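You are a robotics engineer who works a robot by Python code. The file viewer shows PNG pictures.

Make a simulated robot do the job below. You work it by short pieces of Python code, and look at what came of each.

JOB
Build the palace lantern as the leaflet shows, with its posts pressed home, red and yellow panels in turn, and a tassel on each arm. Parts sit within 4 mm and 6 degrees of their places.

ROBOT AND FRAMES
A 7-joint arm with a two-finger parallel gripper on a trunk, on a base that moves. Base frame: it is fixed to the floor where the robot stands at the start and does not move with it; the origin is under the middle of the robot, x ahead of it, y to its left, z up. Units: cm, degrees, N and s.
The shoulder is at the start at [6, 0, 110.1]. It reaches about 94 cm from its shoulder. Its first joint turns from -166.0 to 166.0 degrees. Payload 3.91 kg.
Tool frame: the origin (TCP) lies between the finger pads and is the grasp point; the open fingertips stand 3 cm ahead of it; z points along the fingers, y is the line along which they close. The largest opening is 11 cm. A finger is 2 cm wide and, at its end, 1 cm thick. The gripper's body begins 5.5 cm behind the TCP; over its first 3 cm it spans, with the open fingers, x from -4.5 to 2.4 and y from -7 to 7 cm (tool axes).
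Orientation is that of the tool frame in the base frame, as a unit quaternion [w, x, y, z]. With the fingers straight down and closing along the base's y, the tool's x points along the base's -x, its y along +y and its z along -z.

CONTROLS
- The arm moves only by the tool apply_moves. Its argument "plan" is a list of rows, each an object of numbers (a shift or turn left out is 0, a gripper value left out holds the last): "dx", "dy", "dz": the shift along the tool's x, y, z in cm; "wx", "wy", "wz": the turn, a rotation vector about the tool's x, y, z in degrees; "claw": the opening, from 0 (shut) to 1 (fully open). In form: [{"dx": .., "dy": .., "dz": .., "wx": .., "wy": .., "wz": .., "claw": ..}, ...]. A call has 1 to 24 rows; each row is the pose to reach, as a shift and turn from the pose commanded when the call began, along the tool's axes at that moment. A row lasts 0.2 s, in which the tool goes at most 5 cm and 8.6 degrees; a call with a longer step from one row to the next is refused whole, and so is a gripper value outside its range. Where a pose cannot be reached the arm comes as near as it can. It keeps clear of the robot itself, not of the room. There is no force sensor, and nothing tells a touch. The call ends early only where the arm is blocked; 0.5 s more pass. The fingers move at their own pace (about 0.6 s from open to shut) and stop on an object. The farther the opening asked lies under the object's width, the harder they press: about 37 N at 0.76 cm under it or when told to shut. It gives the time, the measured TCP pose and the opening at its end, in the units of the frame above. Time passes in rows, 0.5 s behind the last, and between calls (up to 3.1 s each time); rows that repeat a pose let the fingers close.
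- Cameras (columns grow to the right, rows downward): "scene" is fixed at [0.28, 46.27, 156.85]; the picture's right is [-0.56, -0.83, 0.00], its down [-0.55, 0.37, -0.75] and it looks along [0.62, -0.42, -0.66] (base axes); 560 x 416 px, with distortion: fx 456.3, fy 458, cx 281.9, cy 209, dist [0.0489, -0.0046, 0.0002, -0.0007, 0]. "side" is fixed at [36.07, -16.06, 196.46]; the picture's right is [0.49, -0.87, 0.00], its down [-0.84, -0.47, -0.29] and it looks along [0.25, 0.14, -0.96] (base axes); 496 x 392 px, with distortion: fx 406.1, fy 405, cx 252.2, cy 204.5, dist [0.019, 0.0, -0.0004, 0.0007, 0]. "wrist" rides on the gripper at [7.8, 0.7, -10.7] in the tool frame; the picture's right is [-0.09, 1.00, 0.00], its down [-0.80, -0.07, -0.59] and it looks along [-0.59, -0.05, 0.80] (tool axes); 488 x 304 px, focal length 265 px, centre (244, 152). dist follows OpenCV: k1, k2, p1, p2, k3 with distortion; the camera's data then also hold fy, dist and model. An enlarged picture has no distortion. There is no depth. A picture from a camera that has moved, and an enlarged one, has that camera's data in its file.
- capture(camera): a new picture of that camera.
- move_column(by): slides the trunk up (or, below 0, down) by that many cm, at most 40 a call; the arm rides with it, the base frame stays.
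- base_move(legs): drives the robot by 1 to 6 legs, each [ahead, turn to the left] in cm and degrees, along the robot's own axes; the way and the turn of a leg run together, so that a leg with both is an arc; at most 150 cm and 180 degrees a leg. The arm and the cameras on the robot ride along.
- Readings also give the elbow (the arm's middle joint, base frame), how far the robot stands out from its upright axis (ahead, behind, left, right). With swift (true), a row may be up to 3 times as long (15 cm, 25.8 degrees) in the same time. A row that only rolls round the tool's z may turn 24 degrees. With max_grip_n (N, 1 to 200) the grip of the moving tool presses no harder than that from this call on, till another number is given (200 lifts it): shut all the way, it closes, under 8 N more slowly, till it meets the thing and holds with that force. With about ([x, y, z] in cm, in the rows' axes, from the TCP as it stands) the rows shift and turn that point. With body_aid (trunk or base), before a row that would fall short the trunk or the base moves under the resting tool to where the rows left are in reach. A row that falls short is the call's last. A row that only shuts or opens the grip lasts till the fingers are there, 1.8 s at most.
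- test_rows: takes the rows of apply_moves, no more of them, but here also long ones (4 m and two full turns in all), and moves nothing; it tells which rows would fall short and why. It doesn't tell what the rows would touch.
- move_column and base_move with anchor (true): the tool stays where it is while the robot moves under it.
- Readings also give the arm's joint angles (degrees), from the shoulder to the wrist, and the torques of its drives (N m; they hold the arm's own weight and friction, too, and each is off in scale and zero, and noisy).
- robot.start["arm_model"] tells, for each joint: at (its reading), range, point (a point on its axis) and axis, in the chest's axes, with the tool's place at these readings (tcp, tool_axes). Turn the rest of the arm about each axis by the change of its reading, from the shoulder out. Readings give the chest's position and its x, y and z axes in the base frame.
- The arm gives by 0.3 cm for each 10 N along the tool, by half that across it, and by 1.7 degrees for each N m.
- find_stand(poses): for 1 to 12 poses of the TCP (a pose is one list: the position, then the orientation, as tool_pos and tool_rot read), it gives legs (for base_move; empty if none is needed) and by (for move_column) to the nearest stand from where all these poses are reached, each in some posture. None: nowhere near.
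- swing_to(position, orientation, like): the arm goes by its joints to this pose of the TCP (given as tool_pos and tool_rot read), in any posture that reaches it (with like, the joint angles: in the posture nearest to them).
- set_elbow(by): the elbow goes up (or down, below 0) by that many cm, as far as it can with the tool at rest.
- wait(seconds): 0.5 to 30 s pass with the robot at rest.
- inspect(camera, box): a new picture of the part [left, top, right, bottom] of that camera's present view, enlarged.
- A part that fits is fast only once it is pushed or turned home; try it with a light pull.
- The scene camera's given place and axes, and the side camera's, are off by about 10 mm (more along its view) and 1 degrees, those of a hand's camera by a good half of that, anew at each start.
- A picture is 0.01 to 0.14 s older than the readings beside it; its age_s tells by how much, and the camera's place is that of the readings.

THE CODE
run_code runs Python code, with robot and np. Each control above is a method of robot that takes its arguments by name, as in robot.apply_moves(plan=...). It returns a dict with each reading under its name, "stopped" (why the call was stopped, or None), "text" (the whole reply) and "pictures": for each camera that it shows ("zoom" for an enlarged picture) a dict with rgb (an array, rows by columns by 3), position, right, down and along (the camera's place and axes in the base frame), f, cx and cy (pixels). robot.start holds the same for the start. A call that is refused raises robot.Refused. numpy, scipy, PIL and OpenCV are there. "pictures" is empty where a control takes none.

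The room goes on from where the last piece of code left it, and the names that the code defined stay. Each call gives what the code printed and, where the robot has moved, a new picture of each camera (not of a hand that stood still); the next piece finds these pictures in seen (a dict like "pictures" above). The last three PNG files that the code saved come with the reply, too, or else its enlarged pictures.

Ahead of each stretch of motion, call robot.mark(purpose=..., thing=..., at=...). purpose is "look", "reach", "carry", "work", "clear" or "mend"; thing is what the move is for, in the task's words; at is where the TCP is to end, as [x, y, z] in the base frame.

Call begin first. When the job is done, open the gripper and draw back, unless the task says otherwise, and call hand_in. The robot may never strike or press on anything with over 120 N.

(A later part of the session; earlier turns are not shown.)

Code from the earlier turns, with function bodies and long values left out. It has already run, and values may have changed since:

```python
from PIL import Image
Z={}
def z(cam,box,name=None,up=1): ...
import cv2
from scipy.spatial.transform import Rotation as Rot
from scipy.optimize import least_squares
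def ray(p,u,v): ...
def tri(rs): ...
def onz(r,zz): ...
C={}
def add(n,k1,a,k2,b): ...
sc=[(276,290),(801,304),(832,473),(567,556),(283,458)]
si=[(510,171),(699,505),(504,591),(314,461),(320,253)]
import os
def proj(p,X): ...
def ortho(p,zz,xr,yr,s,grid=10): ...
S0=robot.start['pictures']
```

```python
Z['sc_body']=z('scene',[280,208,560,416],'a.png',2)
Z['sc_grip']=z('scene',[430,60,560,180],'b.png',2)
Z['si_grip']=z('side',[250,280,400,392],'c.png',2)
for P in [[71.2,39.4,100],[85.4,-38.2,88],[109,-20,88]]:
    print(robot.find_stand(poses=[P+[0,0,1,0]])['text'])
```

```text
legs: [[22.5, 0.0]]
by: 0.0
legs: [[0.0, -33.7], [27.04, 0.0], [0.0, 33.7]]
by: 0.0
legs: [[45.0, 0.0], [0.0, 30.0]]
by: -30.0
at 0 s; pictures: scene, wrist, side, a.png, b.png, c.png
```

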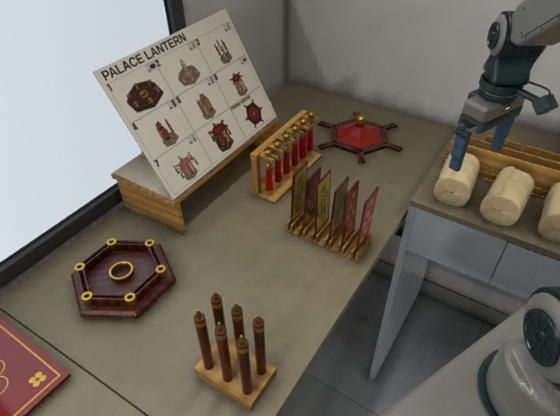

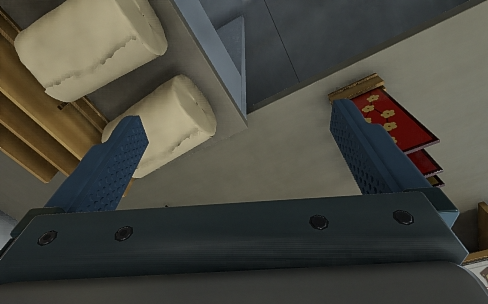

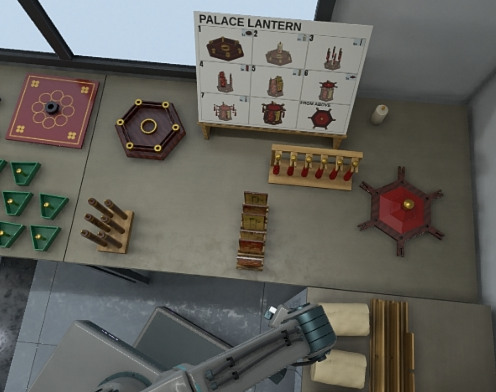

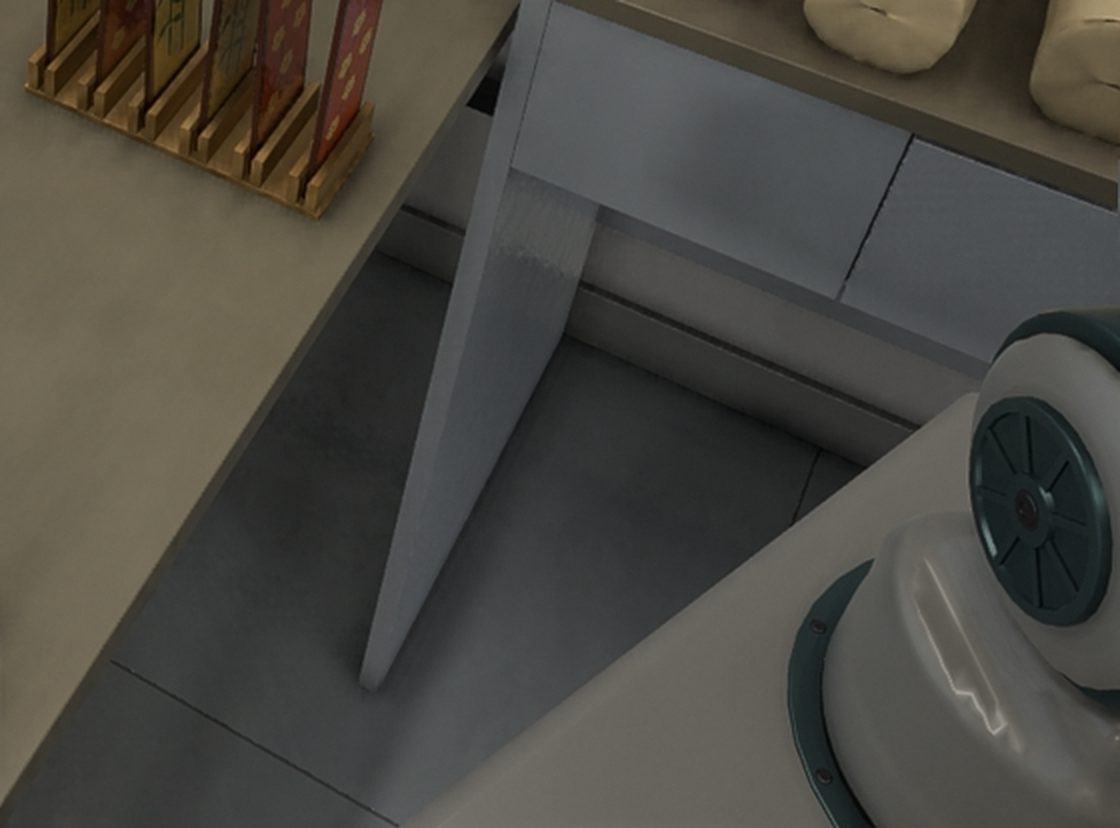

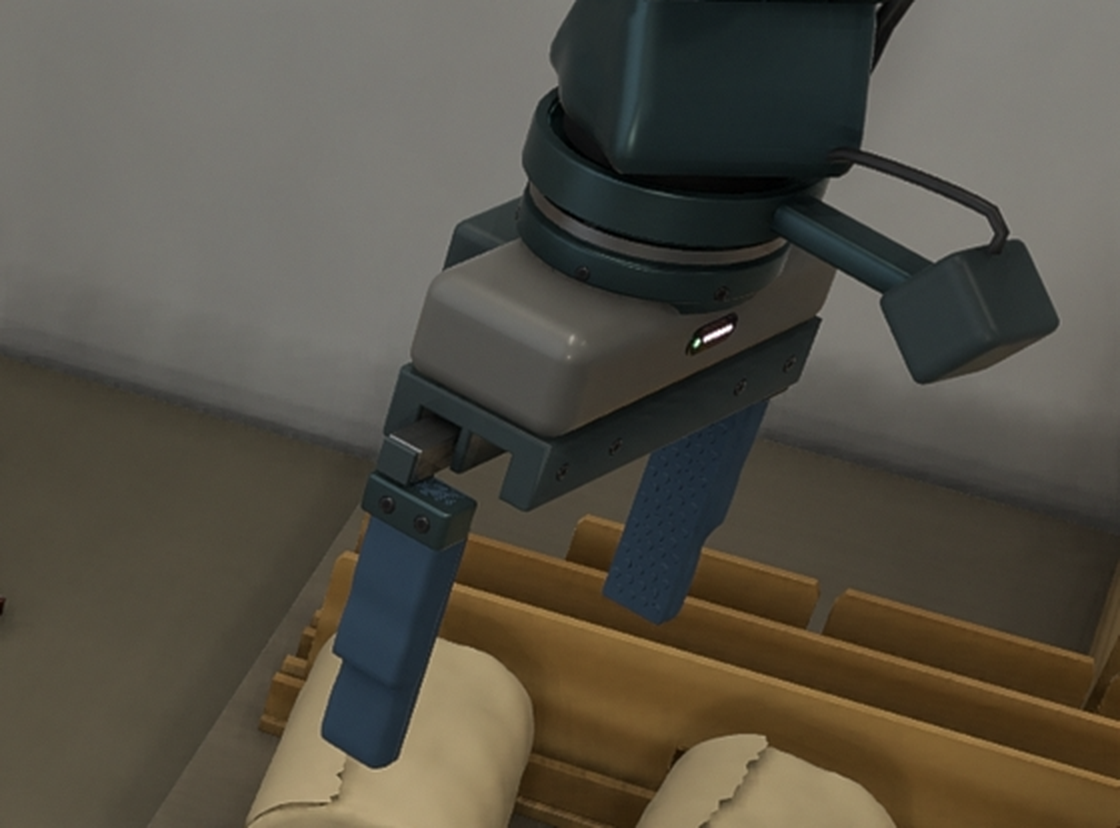

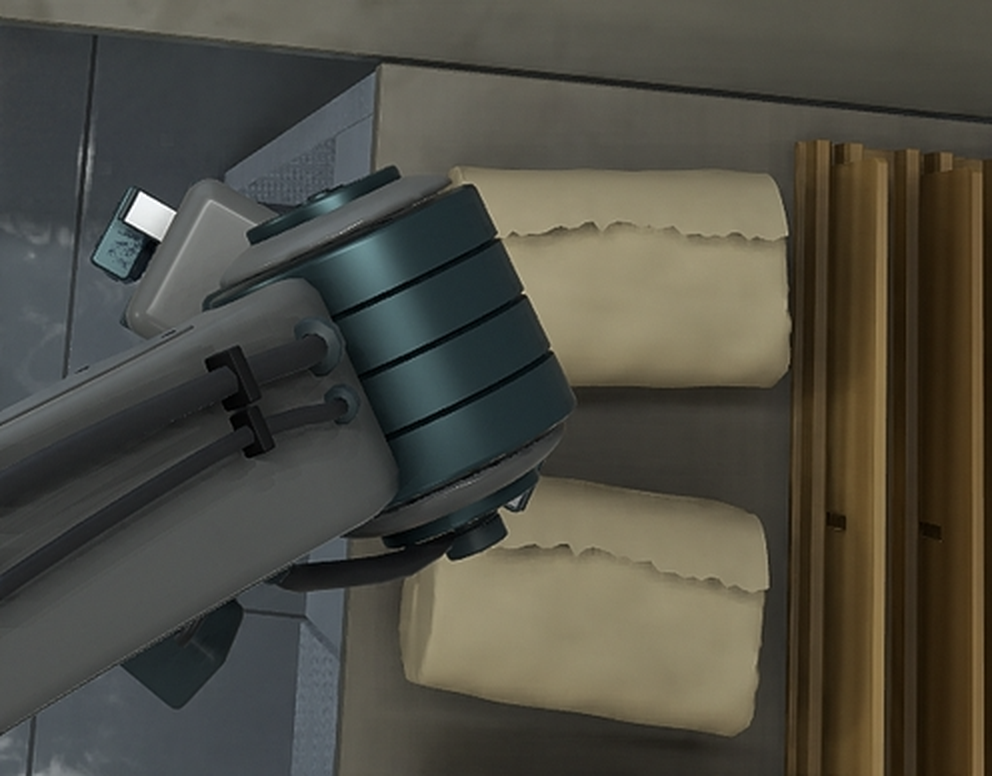

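```python
for zz in [100,96,94,92,90,88,85,82,80]:
    print(zz,onz(ray(Z['sc_body'],200,413),zz),onz(ray(Z['sc_body'],487,197),zz),'side top',onz(ray(Z['si_floor'],243/2,487/2),zz),onz(ray(Z['si_floor'],520/2,660/2),zz),'bot',onz(ray(Z['si_floor'],292/2,484/2),zz),onz(ray(Z['si_floor'],550/2,646/2),zz))
for zz in [30,25,20,15]:
    print(zz,onz(ray(Z['si_floor'],522/2,436/2),zz),onz(ray(Z['si_floor'],948/2,648/2),zz))
print('leg',onz(ray(Z['si_floor'],490/2,350/2),0),onz(ray(Z['si_floor'],446/2,357/2),0),onz(ray(Z['sc_body'],370/2,688/2),0))
print('edge',onz(ray(Z['si_floor'],208/2,287/2),81.5),onz(ray(Z['si_grip'],380/2,66/2),81.5),onz(ray(Z['si_grip'],340/2,770/2),81.5))
print('edge sc',onz(ray(Z['sc_body'],0,805/2),81.5),onz(ray(Z['sc_body'],518/2,4/2),81.5))
Z['si_candle']=z('side',[350,88,410,138],'a.png',2)
Z['sc_candle']=z('scene',[255,85,325,135],'b.png',2)
```

```text
100 [ 14.95  21.98 100.  ] [ 15.04  -7.14 100.  ] side top [ 17.05  19.72 100.  ] [ 17.07  -2.9  100.  ] bot [ 18.85  16.9  100.  ] [ 18.77  -4.17 100.  ]
96 [15.98 20.27 96.  ] [ 16.07 -10.9   96.  ] side top [16.26 21.2  96.  ] [16.28 -2.36 96.  ] bot [18.14 18.27 96.  ] [18.06 -3.68 96.  ]
94 [16.5  19.42 94.  ] [ 16.59 -12.78  94.  ] side top [15.86 21.94 94.  ] [15.89 -2.08 94.  ] bot [17.78 18.95 94.  ] [17.7  -3.43 94.  ]
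92 [17.01 18.56 92.  ] [ 17.11 -14.65  92.  ] side top [15.47 22.69 92.  ] [15.5  -1.81 92.  ] bot [17.42 19.63 92.  ] [17.34 -3.18 92.  ]
90 [17.53 17.71 90.  ] [ 17.63 -16.53  90.  ] side top [15.08 23.43 90.  ] [15.1  -1.54 90.  ] bot [17.07 20.32 90.  ] [16.98 -2.94 90.  ]
88 [18.05 16.85 88.  ] [ 18.15 -18.41  88.  ] side top [14.68 24.17 88.  ] [14.71 -1.26 88.  ] bot [16.71 21.   88.  ] [16.62 -2.69 88.  ]
85 [18.82 15.57 85.  ] [ 18.93 -21.23  85.  ] side top [14.09 25.28 85.  ] [14.12 -0.85 85.  ] bot [16.17 22.02 85.  ] [16.08 -2.32 85.  ]
82 [19.6  14.29 82.  ] [ 19.71 -24.05  82.  ] side top [13.5 26.4 82. ] [13.53 -0.45 82.  ] bot [15.64 23.05 82.  ] [15.55 -1.95 82.  ]
80 [20.11 13.44 80.  ] [ 20.23 -25.93  80.  ] side top [13.1  27.14 80.  ] [13.13 -0.17 80.  ] bot [15.28 23.73 80.  ] [15.19 -1.71 80.  ]
30 [24.32 20.04 30.  ] [ 28.34 -35.51  30.  ]
25 [23.96 21.12 25.  ] [ 28.1  -36.09  25.  ]
20 [23.61 22.2  20.  ] [ 27.87 -36.67  20.  ]
15 [23.26 23.29 15.  ] [ 27.64 -37.26  15.  ]
leg [30.04 37.12  0.  ] [26.13 42.08  0.  ] [ 51.57 -27.1    0.  ]
edge [25.24 38.98 81.5 ] [ 52.49 -24.43  81.5 ] [ 27.59 -35.37  81.5 ]
edge sc [29.59 27.24 81.5 ] [ 53.46 -26.94  81.5 ]
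at 0 s; pictures: a.png, b.png
```

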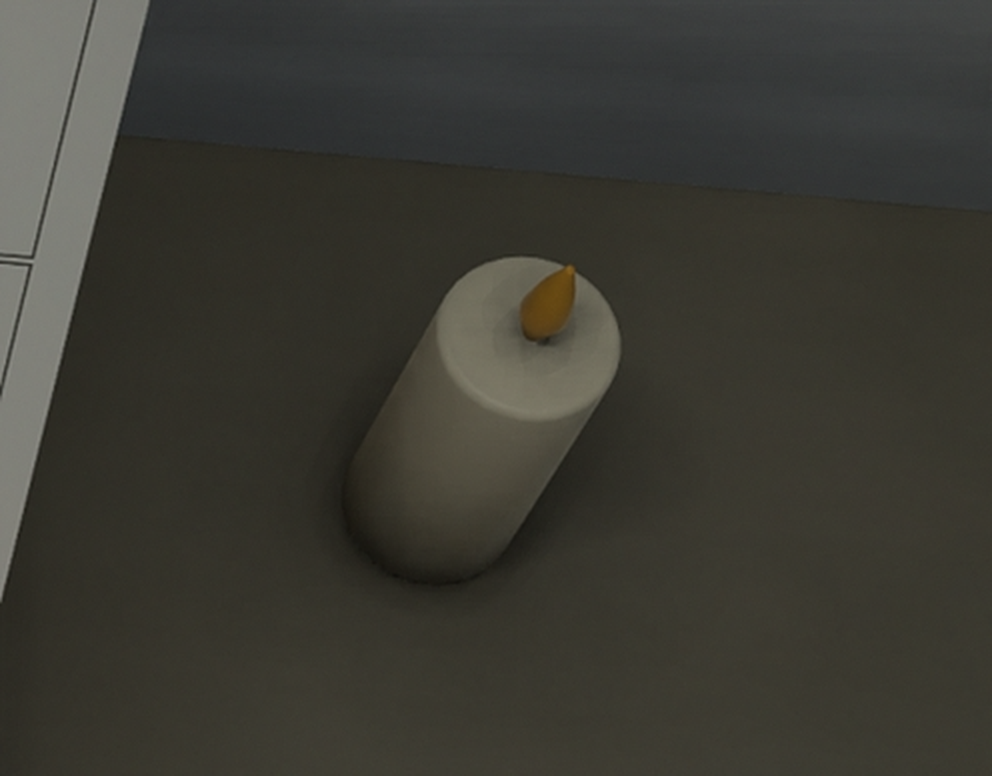

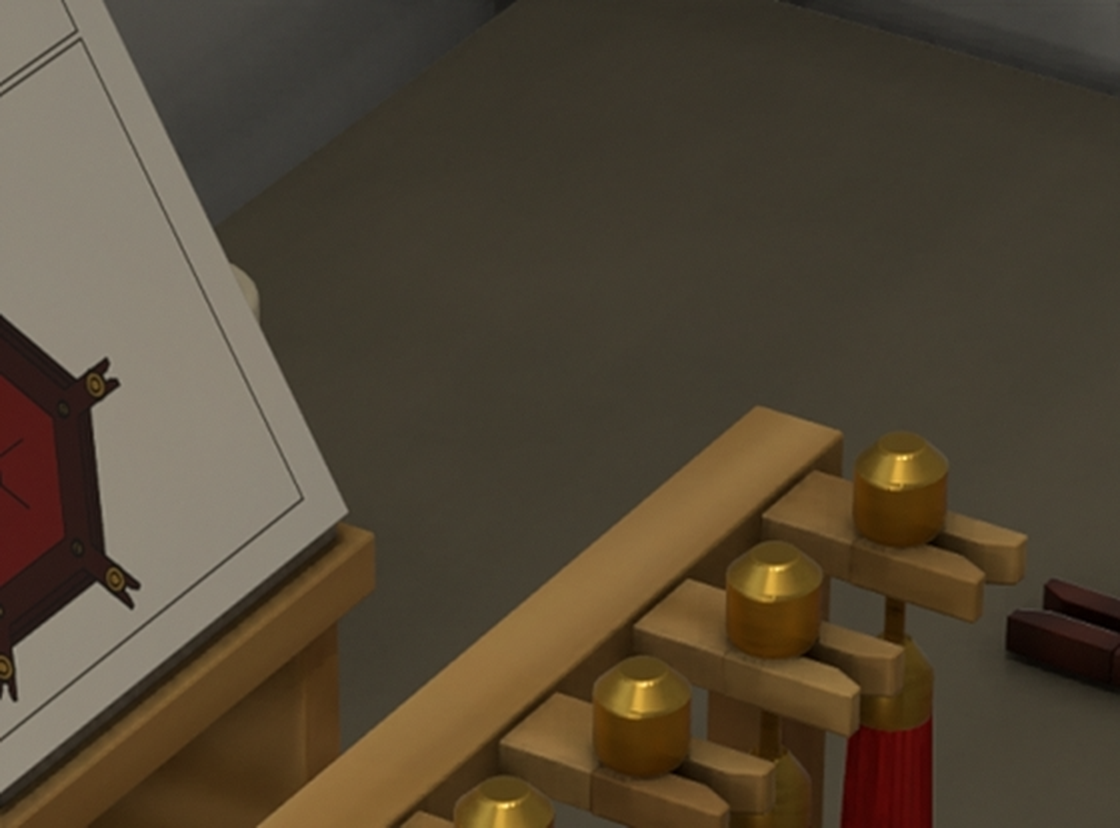

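```python
Z['w0']=z('wrist',[170,40,410,190],'a.png',2)
Z['w0f']=z('wrist',[0,0,488,304],'b.png',2)
th=np.radians(23.6);NA=np.array([np.cos(th),np.sin(th),0]);NB=np.array([-np.sin(th),np.cos(th),0]);UP=np.array([0,0,1.])
def ab(X): X=np.array(X);return np.array([X@NA,X@NB,X[2]])
def W(a,b,zz): return a*NA+b*NB+zz*UP
print('corner wrist',ab(onz(ray(S0['wrist'],247,126),81.5)),'side',ab(onz(ray(Z['si_grip'],190,33),81.5)))
print('edge wrist',ab(onz(ray(S0['wrist'],486,1),81.5)))
print('candle foot',ab(onz(ray(Z['si_candle'],431/2,503/2),81.5)))
for zz in (87,88,89,90): print('candle top',ab(onz(ray(Z['si_candle'],529/2,338/2),zz)))
print('leaf LR',ab(tri([ray(Z['si_tas'],604/2,315/2),ray(Z['sc_candle'],348/2,511/2)])[0]))
print('leaf UR',ab(tri([ray(Z['l1'],489,68),ray(Z['l2'],361,8)])[0]))
print('leaf UL',ab(tri([ray(Z['l1'],10,29),ray(Z['l2'],79,143)])[0]))
print('leaf LL',ab(tri([ray(Z['l1'],24,326),ray(Z['l2'],247,412)])[0]))
print('rack R',ab(tri([ray(Z['si_tas'],724/2,439/2),ray(Z['sc_candle'],757/2,406/2)])[0]))
print('bead R',ab(tri([ray(Z['si_tas'],677/2,520/2),ray(Z['sc_candle'],900/2,444/2)])[0]))
print('pan',ab(tri([ray(Z['si_pan'],423/2,59/2),ray(Z['sc_pan'],260/2,149/2)])[0]),ab(tri([ray(Z['si_pan'],629/2,78/2),ray(Z['sc_pan'],360/2,46/2)])[0]))
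print('pan',ab(tri([ray(Z['si_pan'],360/2,622/2),ray(Z['sc_pan'],779/2,348/2)])[0]),ab(tri([ray(Z['si_pan'],576/2,642/2),ray(Z['sc_pan'],868/2,229/2)])[0]))
```

```text
corner wrist [ 39.72 -45.22  81.5 ] side [ 38.32 -43.41  81.5 ]
edge wrist [ 38.14 -10.93  81.5 ]
candle foot [ 92.05 -61.66  81.5 ]
candle top [ 92.7  -61.97  87.  ]
candle top [ 92.1  -61.67  88.  ]
candle top [ 91.5  -61.37  89.  ]
candle top [ 90.89 -61.07  90.  ]
leaf LR [ 80.08 -50.38  92.51]
leaf UR [ 95.19 -50.4  117.99]
leaf UL [ 95.35  -8.79 117.69]
leaf LL [80.07 -8.79 92.42]
rack R [ 74.53 -54.74  94.14]
bead R [ 70.52 -52.7   95.56]
pan [ 58.69 -23.97  97.88] [ 58.78 -30.09  97.82]
pan [ 41.9  -23.89  97.95] [ 41.95 -30.02  97.92]
at 0 s; pictures: a.png, b.png
```

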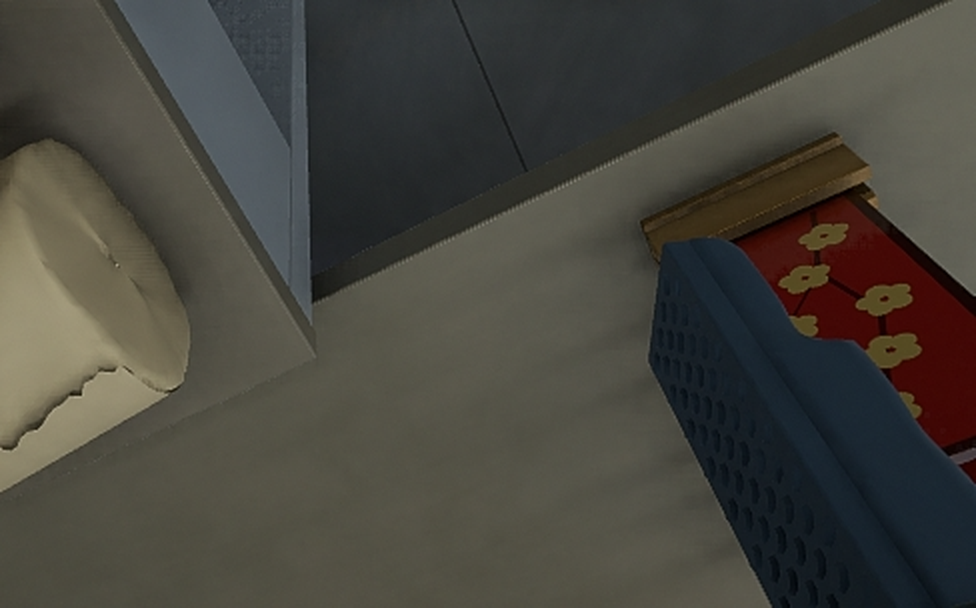

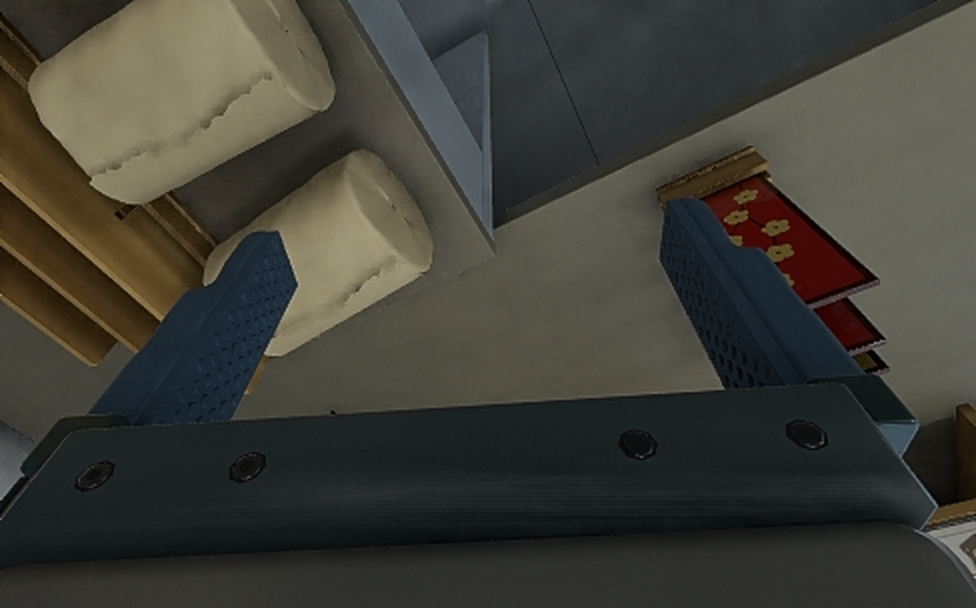

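```python
AM=robot.start['arm_model']
def fk(q,chest=np.zeros(3),Rc=np.eye(3)):
    R=np.eye(3);t=np.zeros(3);pts=[];axs=[]
    for i in range(7):
        p=R@np.array(AM['point'][i])+t;a=R@np.array(AM['axis'][i]);a/=np.linalg.norm(a)
        pts.append(p);axs.append(a)
        Ri=Rot.from_rotvec(a*np.radians(q[i]-AM['at'][i])).as_matrix()
        R=Ri@R;t=Ri@(t-p)+p
    tcp=R@np.array(AM['tcp'])+t;Rt=R@np.array(AM['tool_axes']).T
    return chest+Rc@tcp,Rc@Rt,[chest+Rc@p for p in pts],[Rc@a for a in axs]
def drive(legs,n=20):
    a=b=0;h=-23.6;out=[]
    for s,t in legs:
        for i in range(n):
            h+=t/n/2;a+=s/n*np.cos(np.radians(h));b+=s/n*np.sin(np.radians(h));h+=t/n/2;out.append((a,b,h))
    return np.array(out)
def corner(o,x,y):
    h=np.radians(o[:,2]);return np.c_[o[:,0]+x*np.cos(h)-y*np.sin(h),o[:,1]+x*np.sin(h)+y*np.cos(h)]
for t1 in (22,25,28,31):
    def f(x):
        o=drive([[2,-t1],[x[0],0],[x[1],t1+23.6]]);return o[-1,:2]-[19.3,-15]
    x=least_squares(f,[10,10]).x
    o=drive([[2,-t1],[x[0],0],[x[1],t1+23.6]])
    print(t1,x,'FL a',corner(o,16.5,22)[:,0].max(),'FR b',corner(o,16.5,-22)[:,1].min(),'baseFR',corner(o,25,-20)[:,1].min(),'tool',corner(o,40,-24.8)[[19,39,49]].ravel())
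for zz in(86,95,105): print(proj(S0['scene'],W(12,-48,zz)),proj(S0['scene'],W(20,-58,zz)))
print('roll',ab(tri([ray(Z['w0f'],392/2,203/2),ray(Z['sc_body'],880/2,12/2)])[0]))
Z['x']=z('scene',[420,80,560,260],'a.png',2)
```

```text
22 [15.33  7.72] FL a 39.87632260038444 FR b -41.03631405604625 baseFR -44.11441807610289 tool [ 11.9  -47.06  22.63 -58.02  42.8  -52.6 ]
25 [12.94 10.34] FL a 38.494781775106276 FR b -40.76799136995652 baseFR -43.56138104720364 tool [  9.45 -47.57  18.01 -57.28  40.53 -52.98]
28 [10.8  12.67] FL a 37.60829562913015 FR b -40.586189876468765 baseFR -43.18889578300632 tool [  6.98 -47.96  13.69 -56.42  38.4  -53.34]
31 [ 8.88 14.75] FL a 37.039488879195304 FR b -40.466675290521565 baseFR -42.921541778170436 tool [  4.49 -48.22   9.63 -55.46  36.37 -53.66]
[[530.08 231.64]] [[502.48 194.3 ]]
[[546.05 200.24]] [[515.42 163.65]]
[[566.59 160.21]] [[531.86 125.04]]
roll [ 22.99 -42.16  95.83]
at 0 s; pictures: a.png
```

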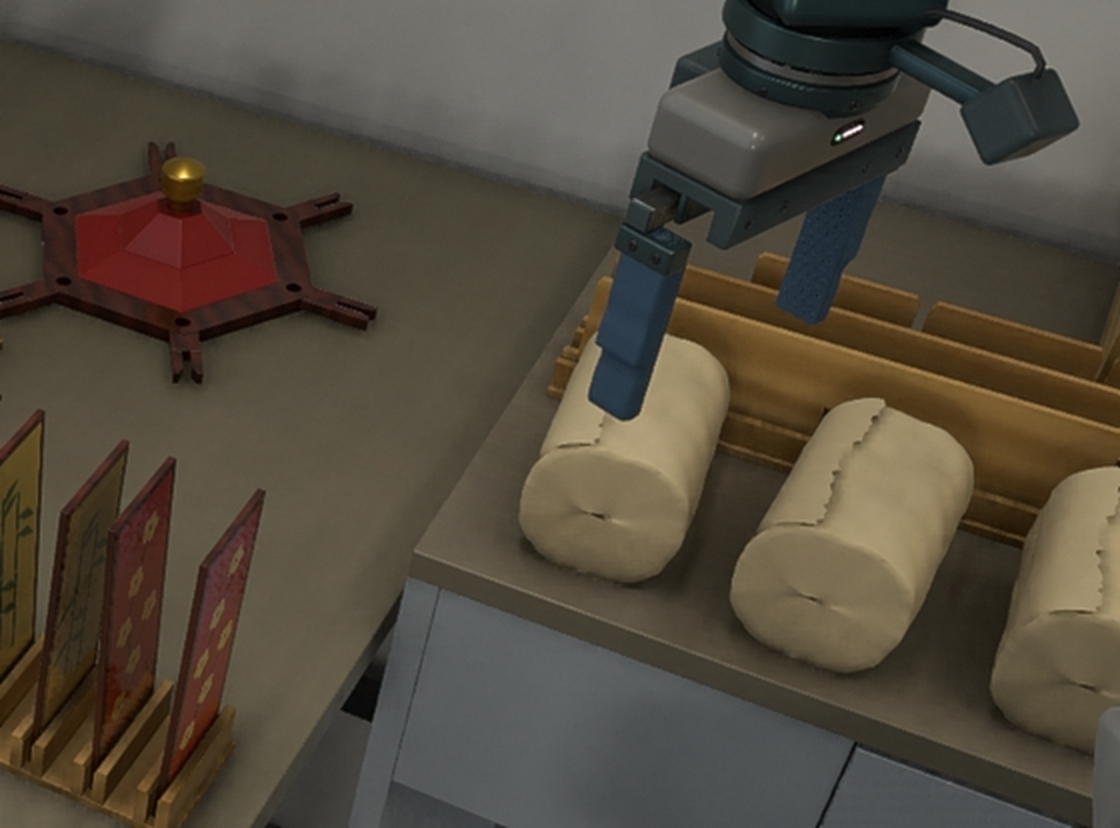

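```python
def q2R(q): return Rot.from_quat([q[1],q[2],q[3],q[0]]).as_matrix()
def R2q(R): x=Rot.from_matrix(R).as_quat();return [float(x[3]),float(x[0]),float(x[1]),float(x[2])]
LAST=robot.start
def tag(p,cam):
    p['cam']=cam;p['tp']=np.array(LAST['tool_pos'],float);p['tR']=q2R(LAST['tool_rot']);p['open']=LAST['opening'];p['t']=LAST['time_s'];return p
for k,p in Z.items():
    tag(p,'scene' if abs(p['position'][2]-156.85)<.1 else 'side' if p['position'][2]>190 else 'wrist')
def z(cam,box,name=None,up=2):
    r=robot.inspect(camera=cam,box=[int(round(b)) for b in box])
    p=tag(r['pictures']['zoom'],cam)
    if name: save(p['rgb'],name,up)
    return p
def save(rgb,name,up=2,g=1.0):
    if g!=1: rgb=(255*(rgb/255.)**g).astype('u1')
    im=Image.fromarray(rgb)
    if up!=1: im=im.resize((int(im.width*up),int(im.height*up)),Image.BICUBIC)
    im.save(name)
CAL={c:np.zeros(6) for c in('scene','side','wrist')}
def camRt(p,cal=None):
    c=(cal or CAL)[p['cam']]
    R=np.c_[p['right'],p['down'],p['along']]
    U,_,Vt=np.linalg.svd(R);R=U@Vt
    return R@Rot.from_rotvec(np.radians(c[3:])).as_matrix(),np.array(p['position'])+R@c[:3]
def cc(p):
    R,t=camRt(p);q=dict(p);q.update(position=t,right=R[:,0],down=R[:,1],along=R[:,2]);return q
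OBS=[]  # (key,u,v,name,sigma)
def ob(k,n,u,v,s=0.7,up=2): OBS.append((k,u/up,v/up,n,s))
for n,o in C.items():
    for k,u,v in o: ob(k,n,u,v,0.5,1)
ob('x','corner',415,551);ob('si_grip','corner',380,66);ob('w0','corner',316,355)
ob('x','roll1',598,515,1.5);ob('w0','roll1',116,263,1.5)
ob('x','roll2',815,599,1.5);ob('w0f','roll2',295,30,1.5)
ob('si_pan','pan6L',360,622,1);ob('sc_pan','pan6L',779,348,1);ob('w0f','pan6L',878,281,1)
ob('si_pan','pan6R',576,642,1);ob('sc_pan','pan6R',868,229,1)
ob('si_pan','pan1L',423,59,1);ob('sc_pan','pan1L',260,149,1);ob('w0f','pan1L',888,371,1.5)
ob('si_pan','pan5L',377,470,1);ob('sc_pan','pan5L',636,294,1);ob('w0f','pan5L',885,342,1.5)
ob('si_tas','leafLR',604,315,1);ob('sc_candle','leafLR',348,511,1)
ob('l1','leafUR',489,68,1,1);ob('l2','leafUR',361,8,1,1);ob('l1','leafUL',10,29,1,1);ob('l2','leafUL',79,143,1,1)
for n,a,b in [('t:s1',(95,475),(789,365)),('t:s2',(247,467),(740,387)),('t:s3',(638,444),(615,446)),('t:s4',(807,434),(562,471))]:
    ob('w0f',n,*a);ob('sc_grip',n,*b)
PT={}
def BA(extra=None,verbose=True,sig={'scene':(1,1),'side':(1,1),'wrist':(.55,.55)}):
    names=sorted({o[3] for o in OBS});idx={n:i for i,n in enumerate(names)}
    for n in names:
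        if n not in PT:
            rs=[]
            for k,u,v,m,s in OBS:
                if m==n:
                    o,d=ray(cc(Z[k]),u,v)
                    if n.startswith('t:'): o,d=Z[k]['tR'].T@(o-Z[k]['tp']),Z[k]['tR'].T@d
                    rs.append((o,d))
            PT[n]=tri(rs)[0]
    cams=list(CAL);keys=sorted({o[0] for o in OBS})
    def res(x,split=False):
        cal={c:x[6*i:6*i+6] for i,c in enumerate(cams)};P=x[18:].reshape(-1,3)
        RT={k:camRt(Z[k],cal) for k in keys};r=[]
        for k,u,v,n,s in OBS:
            p=Z[k];X=P[idx[n]]
            if n.startswith('t:'): X=p['tR']@X+p['tp']
            R,t=RT[k];y=R.T@(X-t)
            r+=[(p['cx']+p['f']*y[0]/y[2]-u)/s,(p['cy']+p['f']*y[1]/y[2]-v)/s]
        if split: return np.array(r).reshape(-1,2)
        for c in cams: r+=list(cal[c][:3]/sig[c][0])+list(cal[c][3:]/sig[c][1])
        if extra: r+=list(extra(lambda n:P[idx[n]]))
        return np.array(r)
    x0=np.r_[np.concatenate([CAL[c] for c in cams]),np.concatenate([PT[n] for n in names])]
    s=least_squares(res,x0,loss='soft_l1',f_scale=2)
    for i,c in enumerate(cams): CAL[c]=s.x[6*i:6*i+6]
    for n in names: PT[n]=s.x[18:].reshape(-1,3)[idx[n]]
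    sd=np.sqrt(np.diag(np.linalg.pinv(s.jac.T@s.jac)))
    r=res(s.x,True)
    if verbose:
        for i,c in enumerate(cams): print(c,CAL[c],'+-',sd[6*i:6*i+6])
        print('rms',np.sqrt((r**2).mean()),[(o[0],o[3],x.round(1).tolist()) for o,x in zip(OBS,r) if abs(x).max()>2.5])
    global SD;SD={n:sd[18:].reshape(-1,3)[idx[n]] for n in names}
def extra(P):
    r=[]
    for g,m in(('S',6),('P',6),('R',5)):
        zs=np.array([P(g+str(i))[2] for i in range(m)]);r+=list((zs-zs.mean())/0.02)
    r+=[(P('t:s1')[1]+P('t:s4')[1])/.03,(P('t:s2')[1]+P('t:s3')[1])/.03]
    for i in '234': r+=[(P('t:s1')[0]-P('t:s'+i)[0])/.01,(P('t:s1')[2]-P('t:s'+i)[2])/.01]
    return r
BA(extra)
for n in PT: print(n,PT[n] if n.startswith('t:') else ab(PT[n]),SD[n])
```

```text
scene [-0.26 -0.34 -0.45 -0.31 -0.18  0.39] +- [0.59 0.53 0.73 0.15 0.25 0.18]
side [ 0.58  0.16  0.47 -0.04  0.07  0.04] +- [0.41 0.53 0.67 0.21 0.21 0.24]
wrist [ 0.37 -0.11 -0.06  0.03  0.31 -0.05] +- [0.07 0.45 0.49 0.18 0.36 0.16]
rms 2.7169159234292577 [('w0f', 'pan1L', [3.0, 31.3])]
P0 [53.07  9.77 98.45] [0.53 0.55 0.62]
P1 [48.86  9.79 98.45] [0.51 0.53 0.62]
P2 [44.67  9.79 98.45] [0.5  0.52 0.62]
P3 [53.06 13.97 98.45] [0.53 0.59 0.62]
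P4 [48.88 13.96 98.45] [0.51 0.57 0.62]
P5 [44.69 14.   98.45] [0.5  0.55 0.62]
R0 [ 72.02 -70.44  80.87] [0.89 0.33 0.8 ]
R1 [ 59.12 -77.55  80.88] [0.82 0.38 0.8 ]
R2 [ 55.02 -70.1   80.88] [0.76 0.32 0.8 ]
R3 [ 59.41 -62.83  80.87] [0.76 0.28 0.8 ]
R4 [ 67.89 -62.99  80.87] [0.83 0.29 0.8 ]
S0 [89.35  3.19 84.34] [0.77 0.68 0.74]
S1 [81.97 -1.04 84.35] [0.72 0.61 0.74]
S2 [74.62  3.23 84.34] [0.66 0.61 0.74]
S3 [74.64 11.71 84.34] [0.65 0.68 0.74]
S4 [82.01 15.95 84.34] [0.69 0.76 0.74]
S5 [89.38 11.68 84.34] [0.75 0.76 0.74]
S6 [82.01  7.43 83.5 ] [0.71 0.68 0.75]
corner [ 37.8  -43.5   85.86] [0.55 0.19 0.73]
leafLR [ 80.79 -51.17  91.4 ] [0.87 0.31 0.71]
leafUL [ 96.01  -9.2  117.22] [0.82 0.61 0.54]
leafUR [ 95.77 -51.08 117.37] [0.98 0.37 0.56]
pan1L [ 59.26 -24.61  96.73] [0.61 0.31 0.64]
pan5L [ 46.69 -24.5   96.86] [0.53 0.25 0.63]
pan6L [ 42.25 -24.48  96.89] [0.51 0.23 0.63]
pan6R [ 42.29 -30.68  96.83] [0.53 0.21 0.64]
roll1 [ 30.04 -46.14  89.8 ] [0.53 0.22 0.74]
roll2 [ 19.54 -44.87  90.24] [0.49 0.27 0.74]
t:s1 [ 2.39 -4.57 -6.39] [0.46 0.06 0.51]
t:s2 [ 2.39 -2.52 -6.39] [0.46 0.04 0.51]
t:s3 [ 2.39  2.51 -6.39] [0.46 0.04 0.51]
t:s4 [ 2.39  4.58 -6.39] [0.46 0.06 0.51]
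at 0 s; pictures: none, as the robot has not moved
```

```python
OBS[:]=[o for o in OBS if not(o[0]=='w0f' and o[3]=='pan1L')]
BA(extra,False)
SIZE={'scene':(560,416),'side':(496,392),'wrist':(488,304)}
def full(cam):
    p=dict(S0[cam]);p['cam']=cam
    if cam=='wrist':
        R0=q2R(robot.start['tool_rot']);t0=np.array(robot.start['tool_pos']);R=q2R(LAST['tool_rot']);t=np.array(LAST['tool_pos'])
        p['position']=R@R0.T@(p['position']-t0)+t
        for k in('right','down','along'): p[k]=R@R0.T@p[k]
    return p
def zat(cam,X,mag=6,name=None,up=2):
    uv=proj(cc(full(cam)),X).mean(0);w,h=SIZE[cam];bw,bh=w/mag/2,h/mag/2
    u=np.clip(uv[0],bw,w-bw);v=np.clip(uv[1],bh,h-bh)
    return z(cam,[u-bw,v-bh,u+bw,v+bh],name,up)
for cam in('scene','side'):
    for n,X,m in[('tasL',W(71,-36,91),6),('tasR',W(71,-48,91),6),('panN',W(45,-27.5,93),6),('panF',W(56,-27.5,93),6),('knob',W(63.5,-70.2,84),6),('base6',W(82,7.5,84),5.2)]:
        Z[cam+'_'+n]=zat(cam,X,m)
def rd(r):
    global LAST;LAST=r
    print('t',r['time_s'],'tcp(ab)',ab(r['tool_pos']),'open',r['opening'],'q',r['joint angles'],'chest',ab(r['chest position']),'stopped',r['stopped'])
    return r
robot.mark(purpose='reach',thing='candle',at=W(59.3,-39.8,108.1).tolist())
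r=rd(robot.base_move(legs=[[2,-26],[12.2,0],[11.1,49.6]]))
print(r['text'])
```

```text
t 4.9 tcp(ab) [ 58.87 -40.56 108.24] open 11.03 q [31.0, 12.2, -5.8, 114.4, 1.5, 53.5, -37.5] chest [ 19.13 -15.13 110.13] stopped None
time_s: 4.9
tool_pos: [70.19, -13.6, 108.24]
tool_rot: [0.001, -0.195, 0.981, 0.001]
opening: 11.03
joint angles: [31.0, 12.2, -5.8, 114.4, 1.5, 53.5, -37.5]
joint torques: [-0.35, -13.11, -1.21, -7.31, 0.07, -0.03, 0.05]
elbow: [40.84, -5.77, 146.59]
trunk travel left (down, up): [-54.6, 6.4]
robot x, y, heading: [23.6, -6.09, 22.6]
stands out: [45.8, 25.2, 25.8, 31.8]
chest position: [23.59, -6.2, 110.13]
chest axes: [[0.9228, 0.3852, 0.0001], [-0.3852, 0.9228, 0.0], [-0.0001, 0.0, 1.0]]
at 5 s; pictures: scene, wrist, side, 041_zoom.png, 042_zoom.png, 043_zoom.png
```

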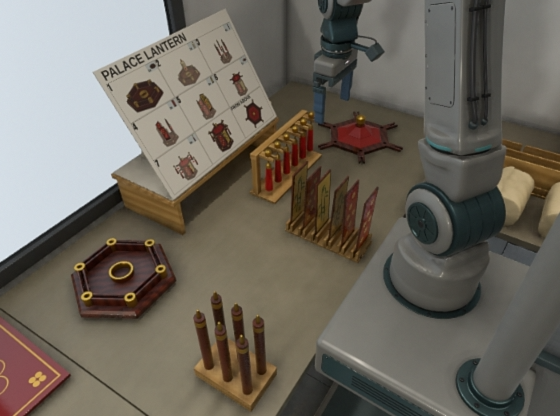

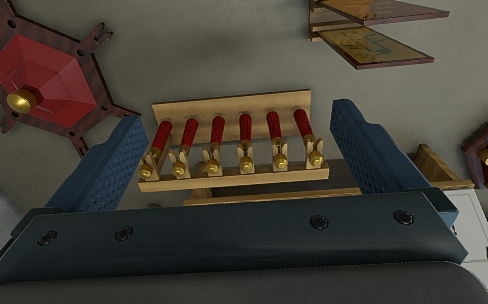

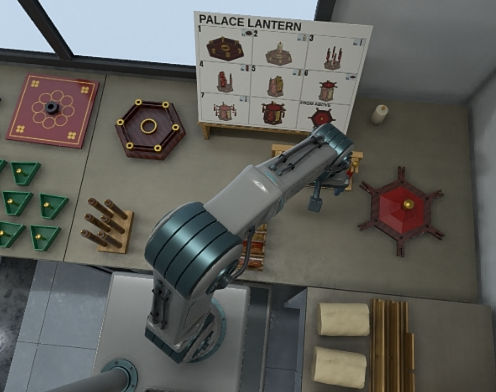

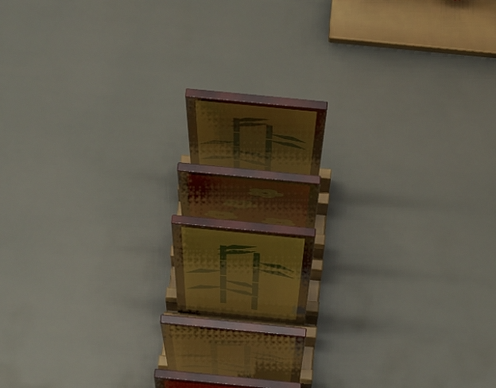

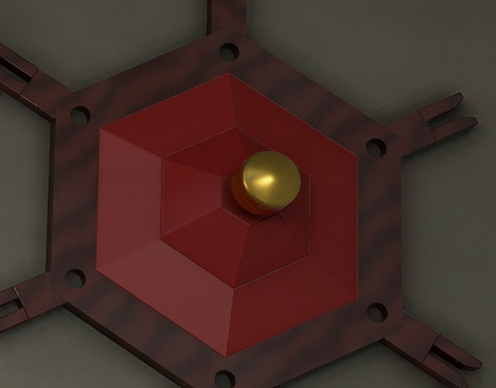

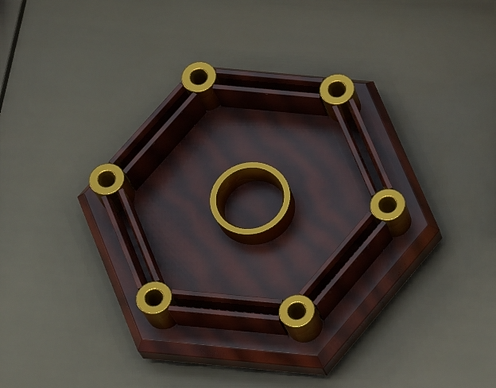

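```python
def Rw(p): 
    R=np.c_[p['right'],p['down'],p['along']];U,_,Vt=np.linalg.svd(R);return U@Vt
RM=np.array(AM['tool_axes']).T.T@Rw(S0['wrist'])   # camera axes in tool frame
TM=np.array(AM['tool_axes'])@(S0['wrist']['position']-np.array(robot.start['tool_pos']))
print(RM,TM)
def toolR():
    p=robot.capture(camera='wrist')['pictures']['wrist'];return Rw(p)@RM.T,p['position']-Rw(p)@RM.T@TM
print(toolR(),q2R(LAST['tool_rot']))
Z['w1t']=z('wrist',[130,85,335,213],'a.png',2)
Z['w1r']=z('wrist',[0,15,200,140],'b.png',2)
Z['w1p']=z('wrist',[300,0,460,100],'c.png',2)
Z['s1g']=z('scene',[295,30,390,125])
```

```text
[[-0.09 -0.8  -0.59]
 [ 1.   -0.07 -0.05]
 [-0.   -0.59  0.8 ]] [  7.8    0.69 -10.71]
(array([[-0.92, -0.39, -0.  ],
       [-0.39,  0.92, -0.  ],
       [ 0.  , -0.  , -1.  ]]), array([ 70.26, -13.59, 108.16])) [[-0.92 -0.38  0.  ]
 [-0.38  0.92  0.  ]
 [-0.    0.   -1.  ]]
at 5 s; pictures: a.png, b.png, c.png
```

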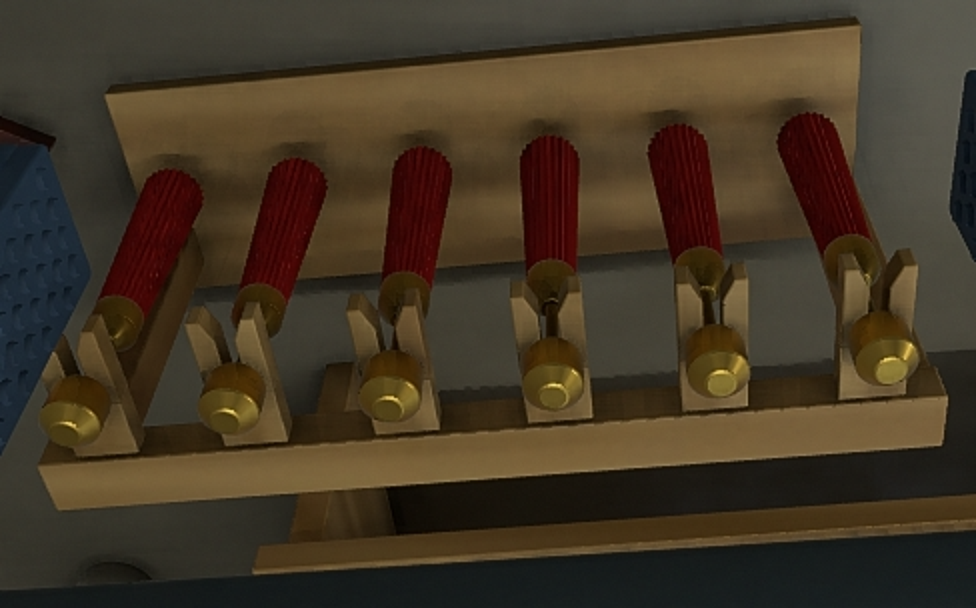

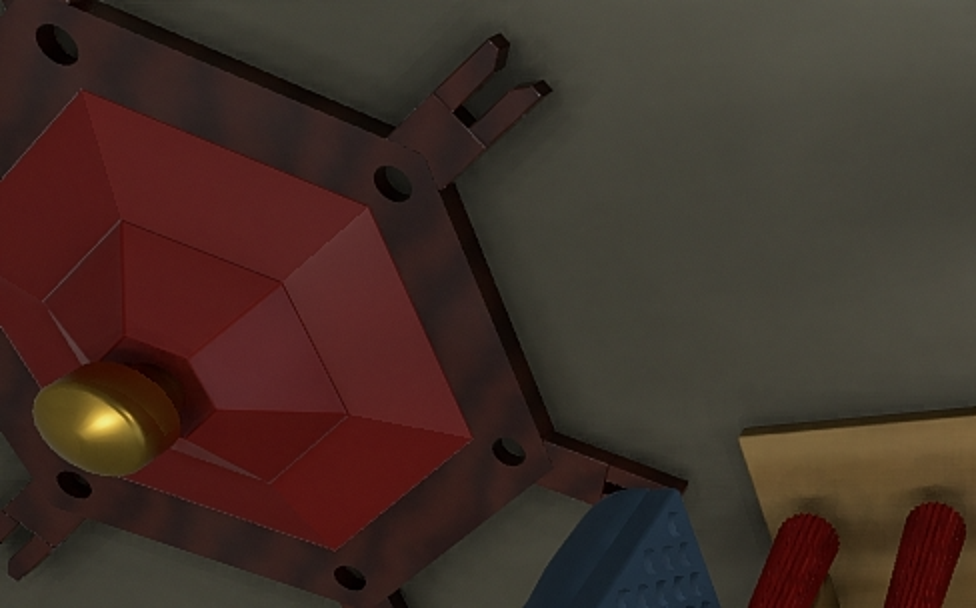

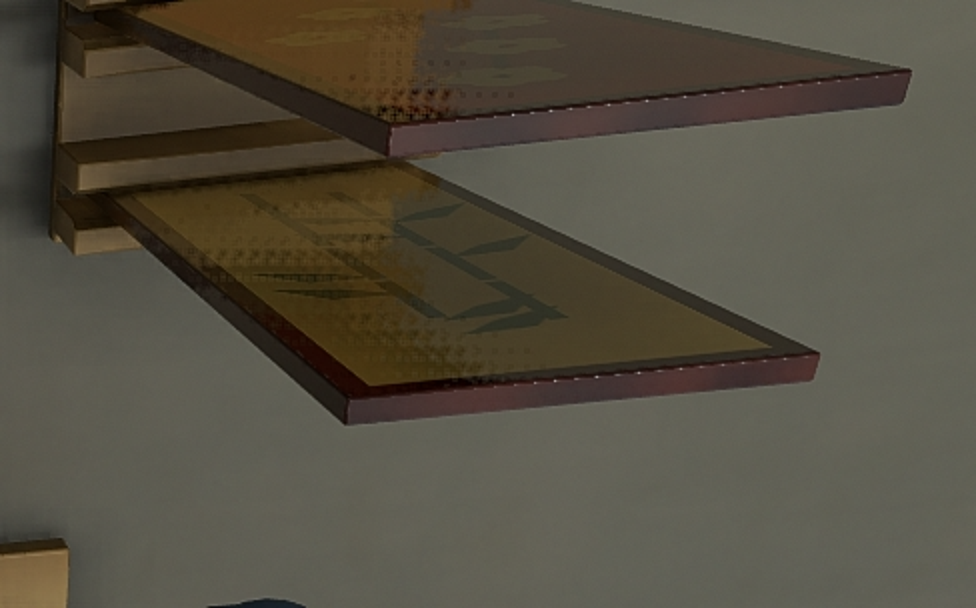

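```python
save(Z['s1g']['rgb'],'a.png')
save(np.hstack([Z['scene_tasL']['rgb'],Z['scene_tasR']['rgb']]),'b.png')
save(np.hstack([Z['side_tasL']['rgb'],Z['side_tasR']['rgb']]),'c.png')
```

```text
at 5 s; pictures: a.png, c.png
```

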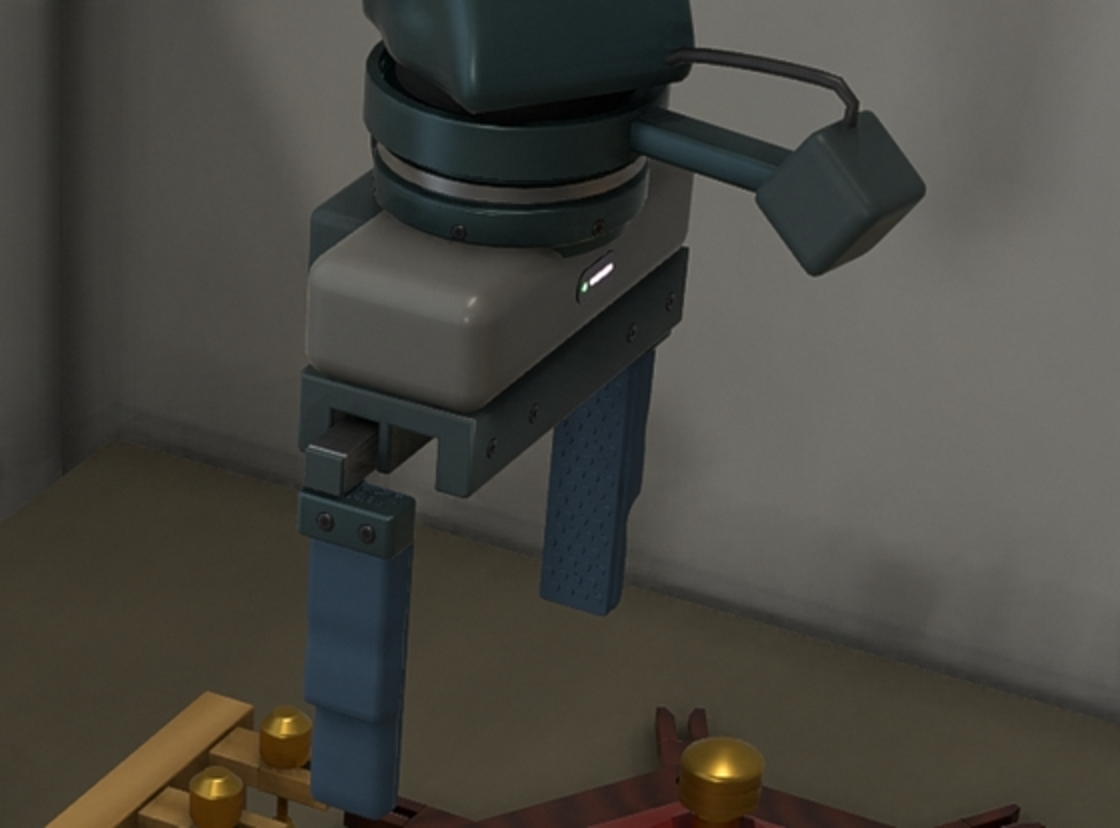

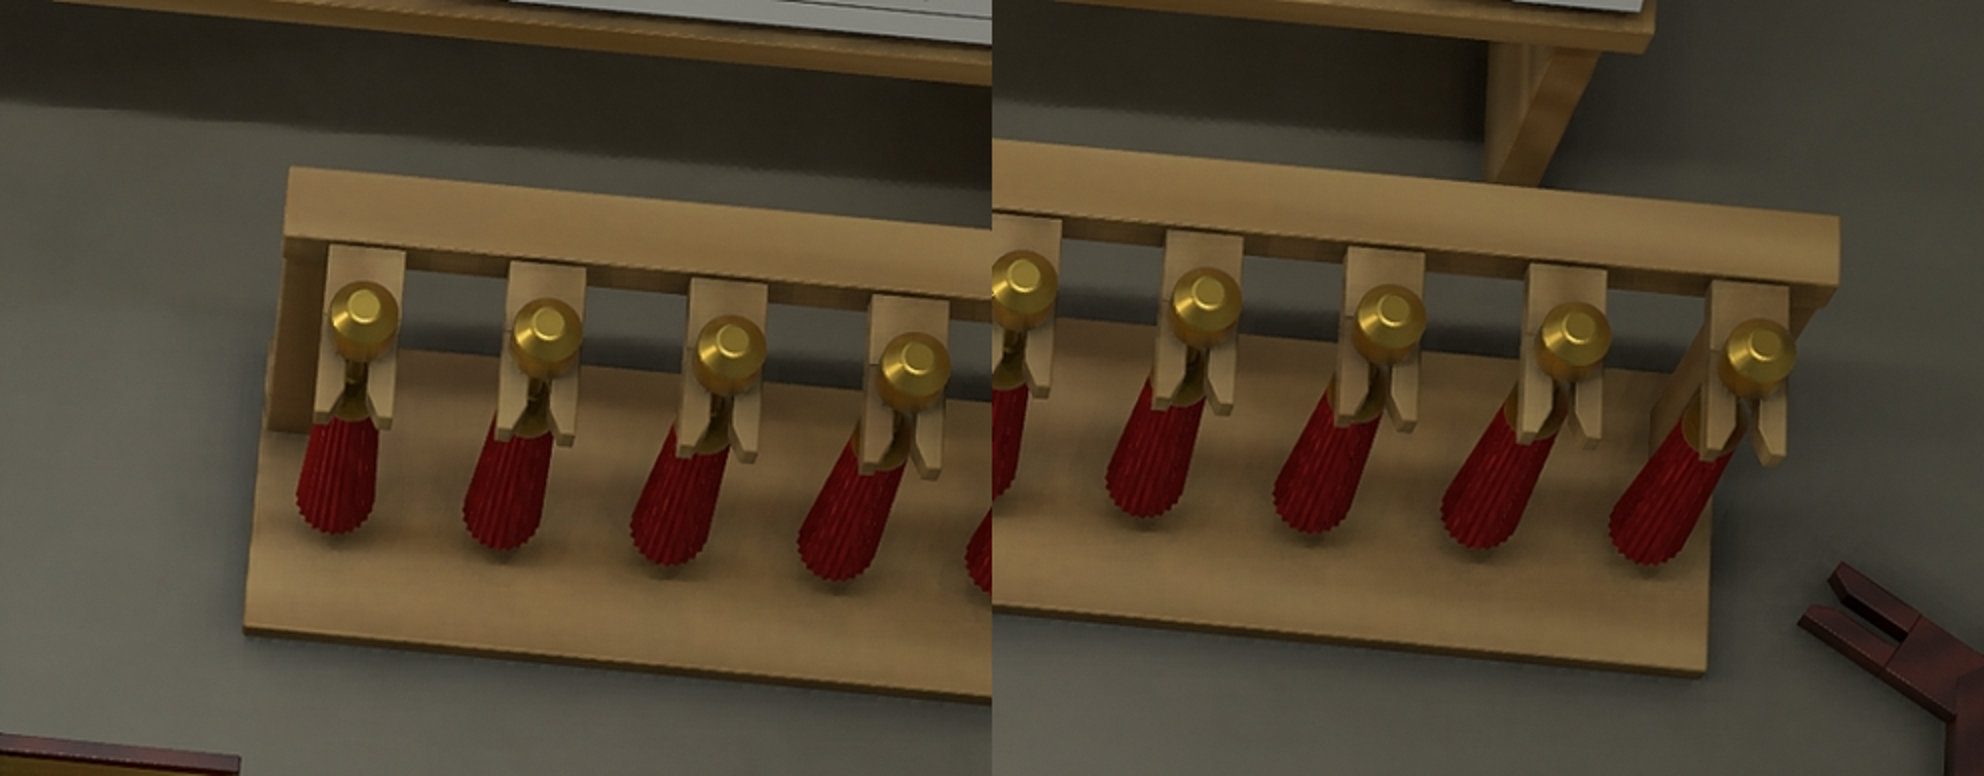

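```python
save(Z['scene_tasL']['rgb'],'a.png');save(Z['scene_tasR']['rgb'],'b.png')
np.set_printoptions(precision=3)
for i in range(3):
    r=robot.capture(camera='wrist');p=r['pictures']['wrist'];print(r['text'][:300],p['position'],p['right']*100)
print(Z['w1t']['position'],S0['wrist']['position'],Z['w0']['position'],seen['wrist']['position'],seen['wrist']['right']*100)
print(open('now.json').read()[:1500])
```

```text
taken [ 62.8  -15.97 118.87] [-30.37  95.28   0.01]
taken [ 62.8  -15.97 118.87] [-30.37  95.28   0.01]
taken [ 62.8  -15.97 118.87] [-30.37  95.28   0.01]
[ 62.8  -15.97 118.87] [ 32.26 -24.07 118.81] [ 32.26 -24.07 118.81] [ 62.8  -15.97 118.87] [-30.37  95.28   0.01]
{"scene": "pics/045_scene", "wrist": "pics/045_wrist", "side": "pics/045_side"}
at 5 s; pictures: a.png, b.png
```

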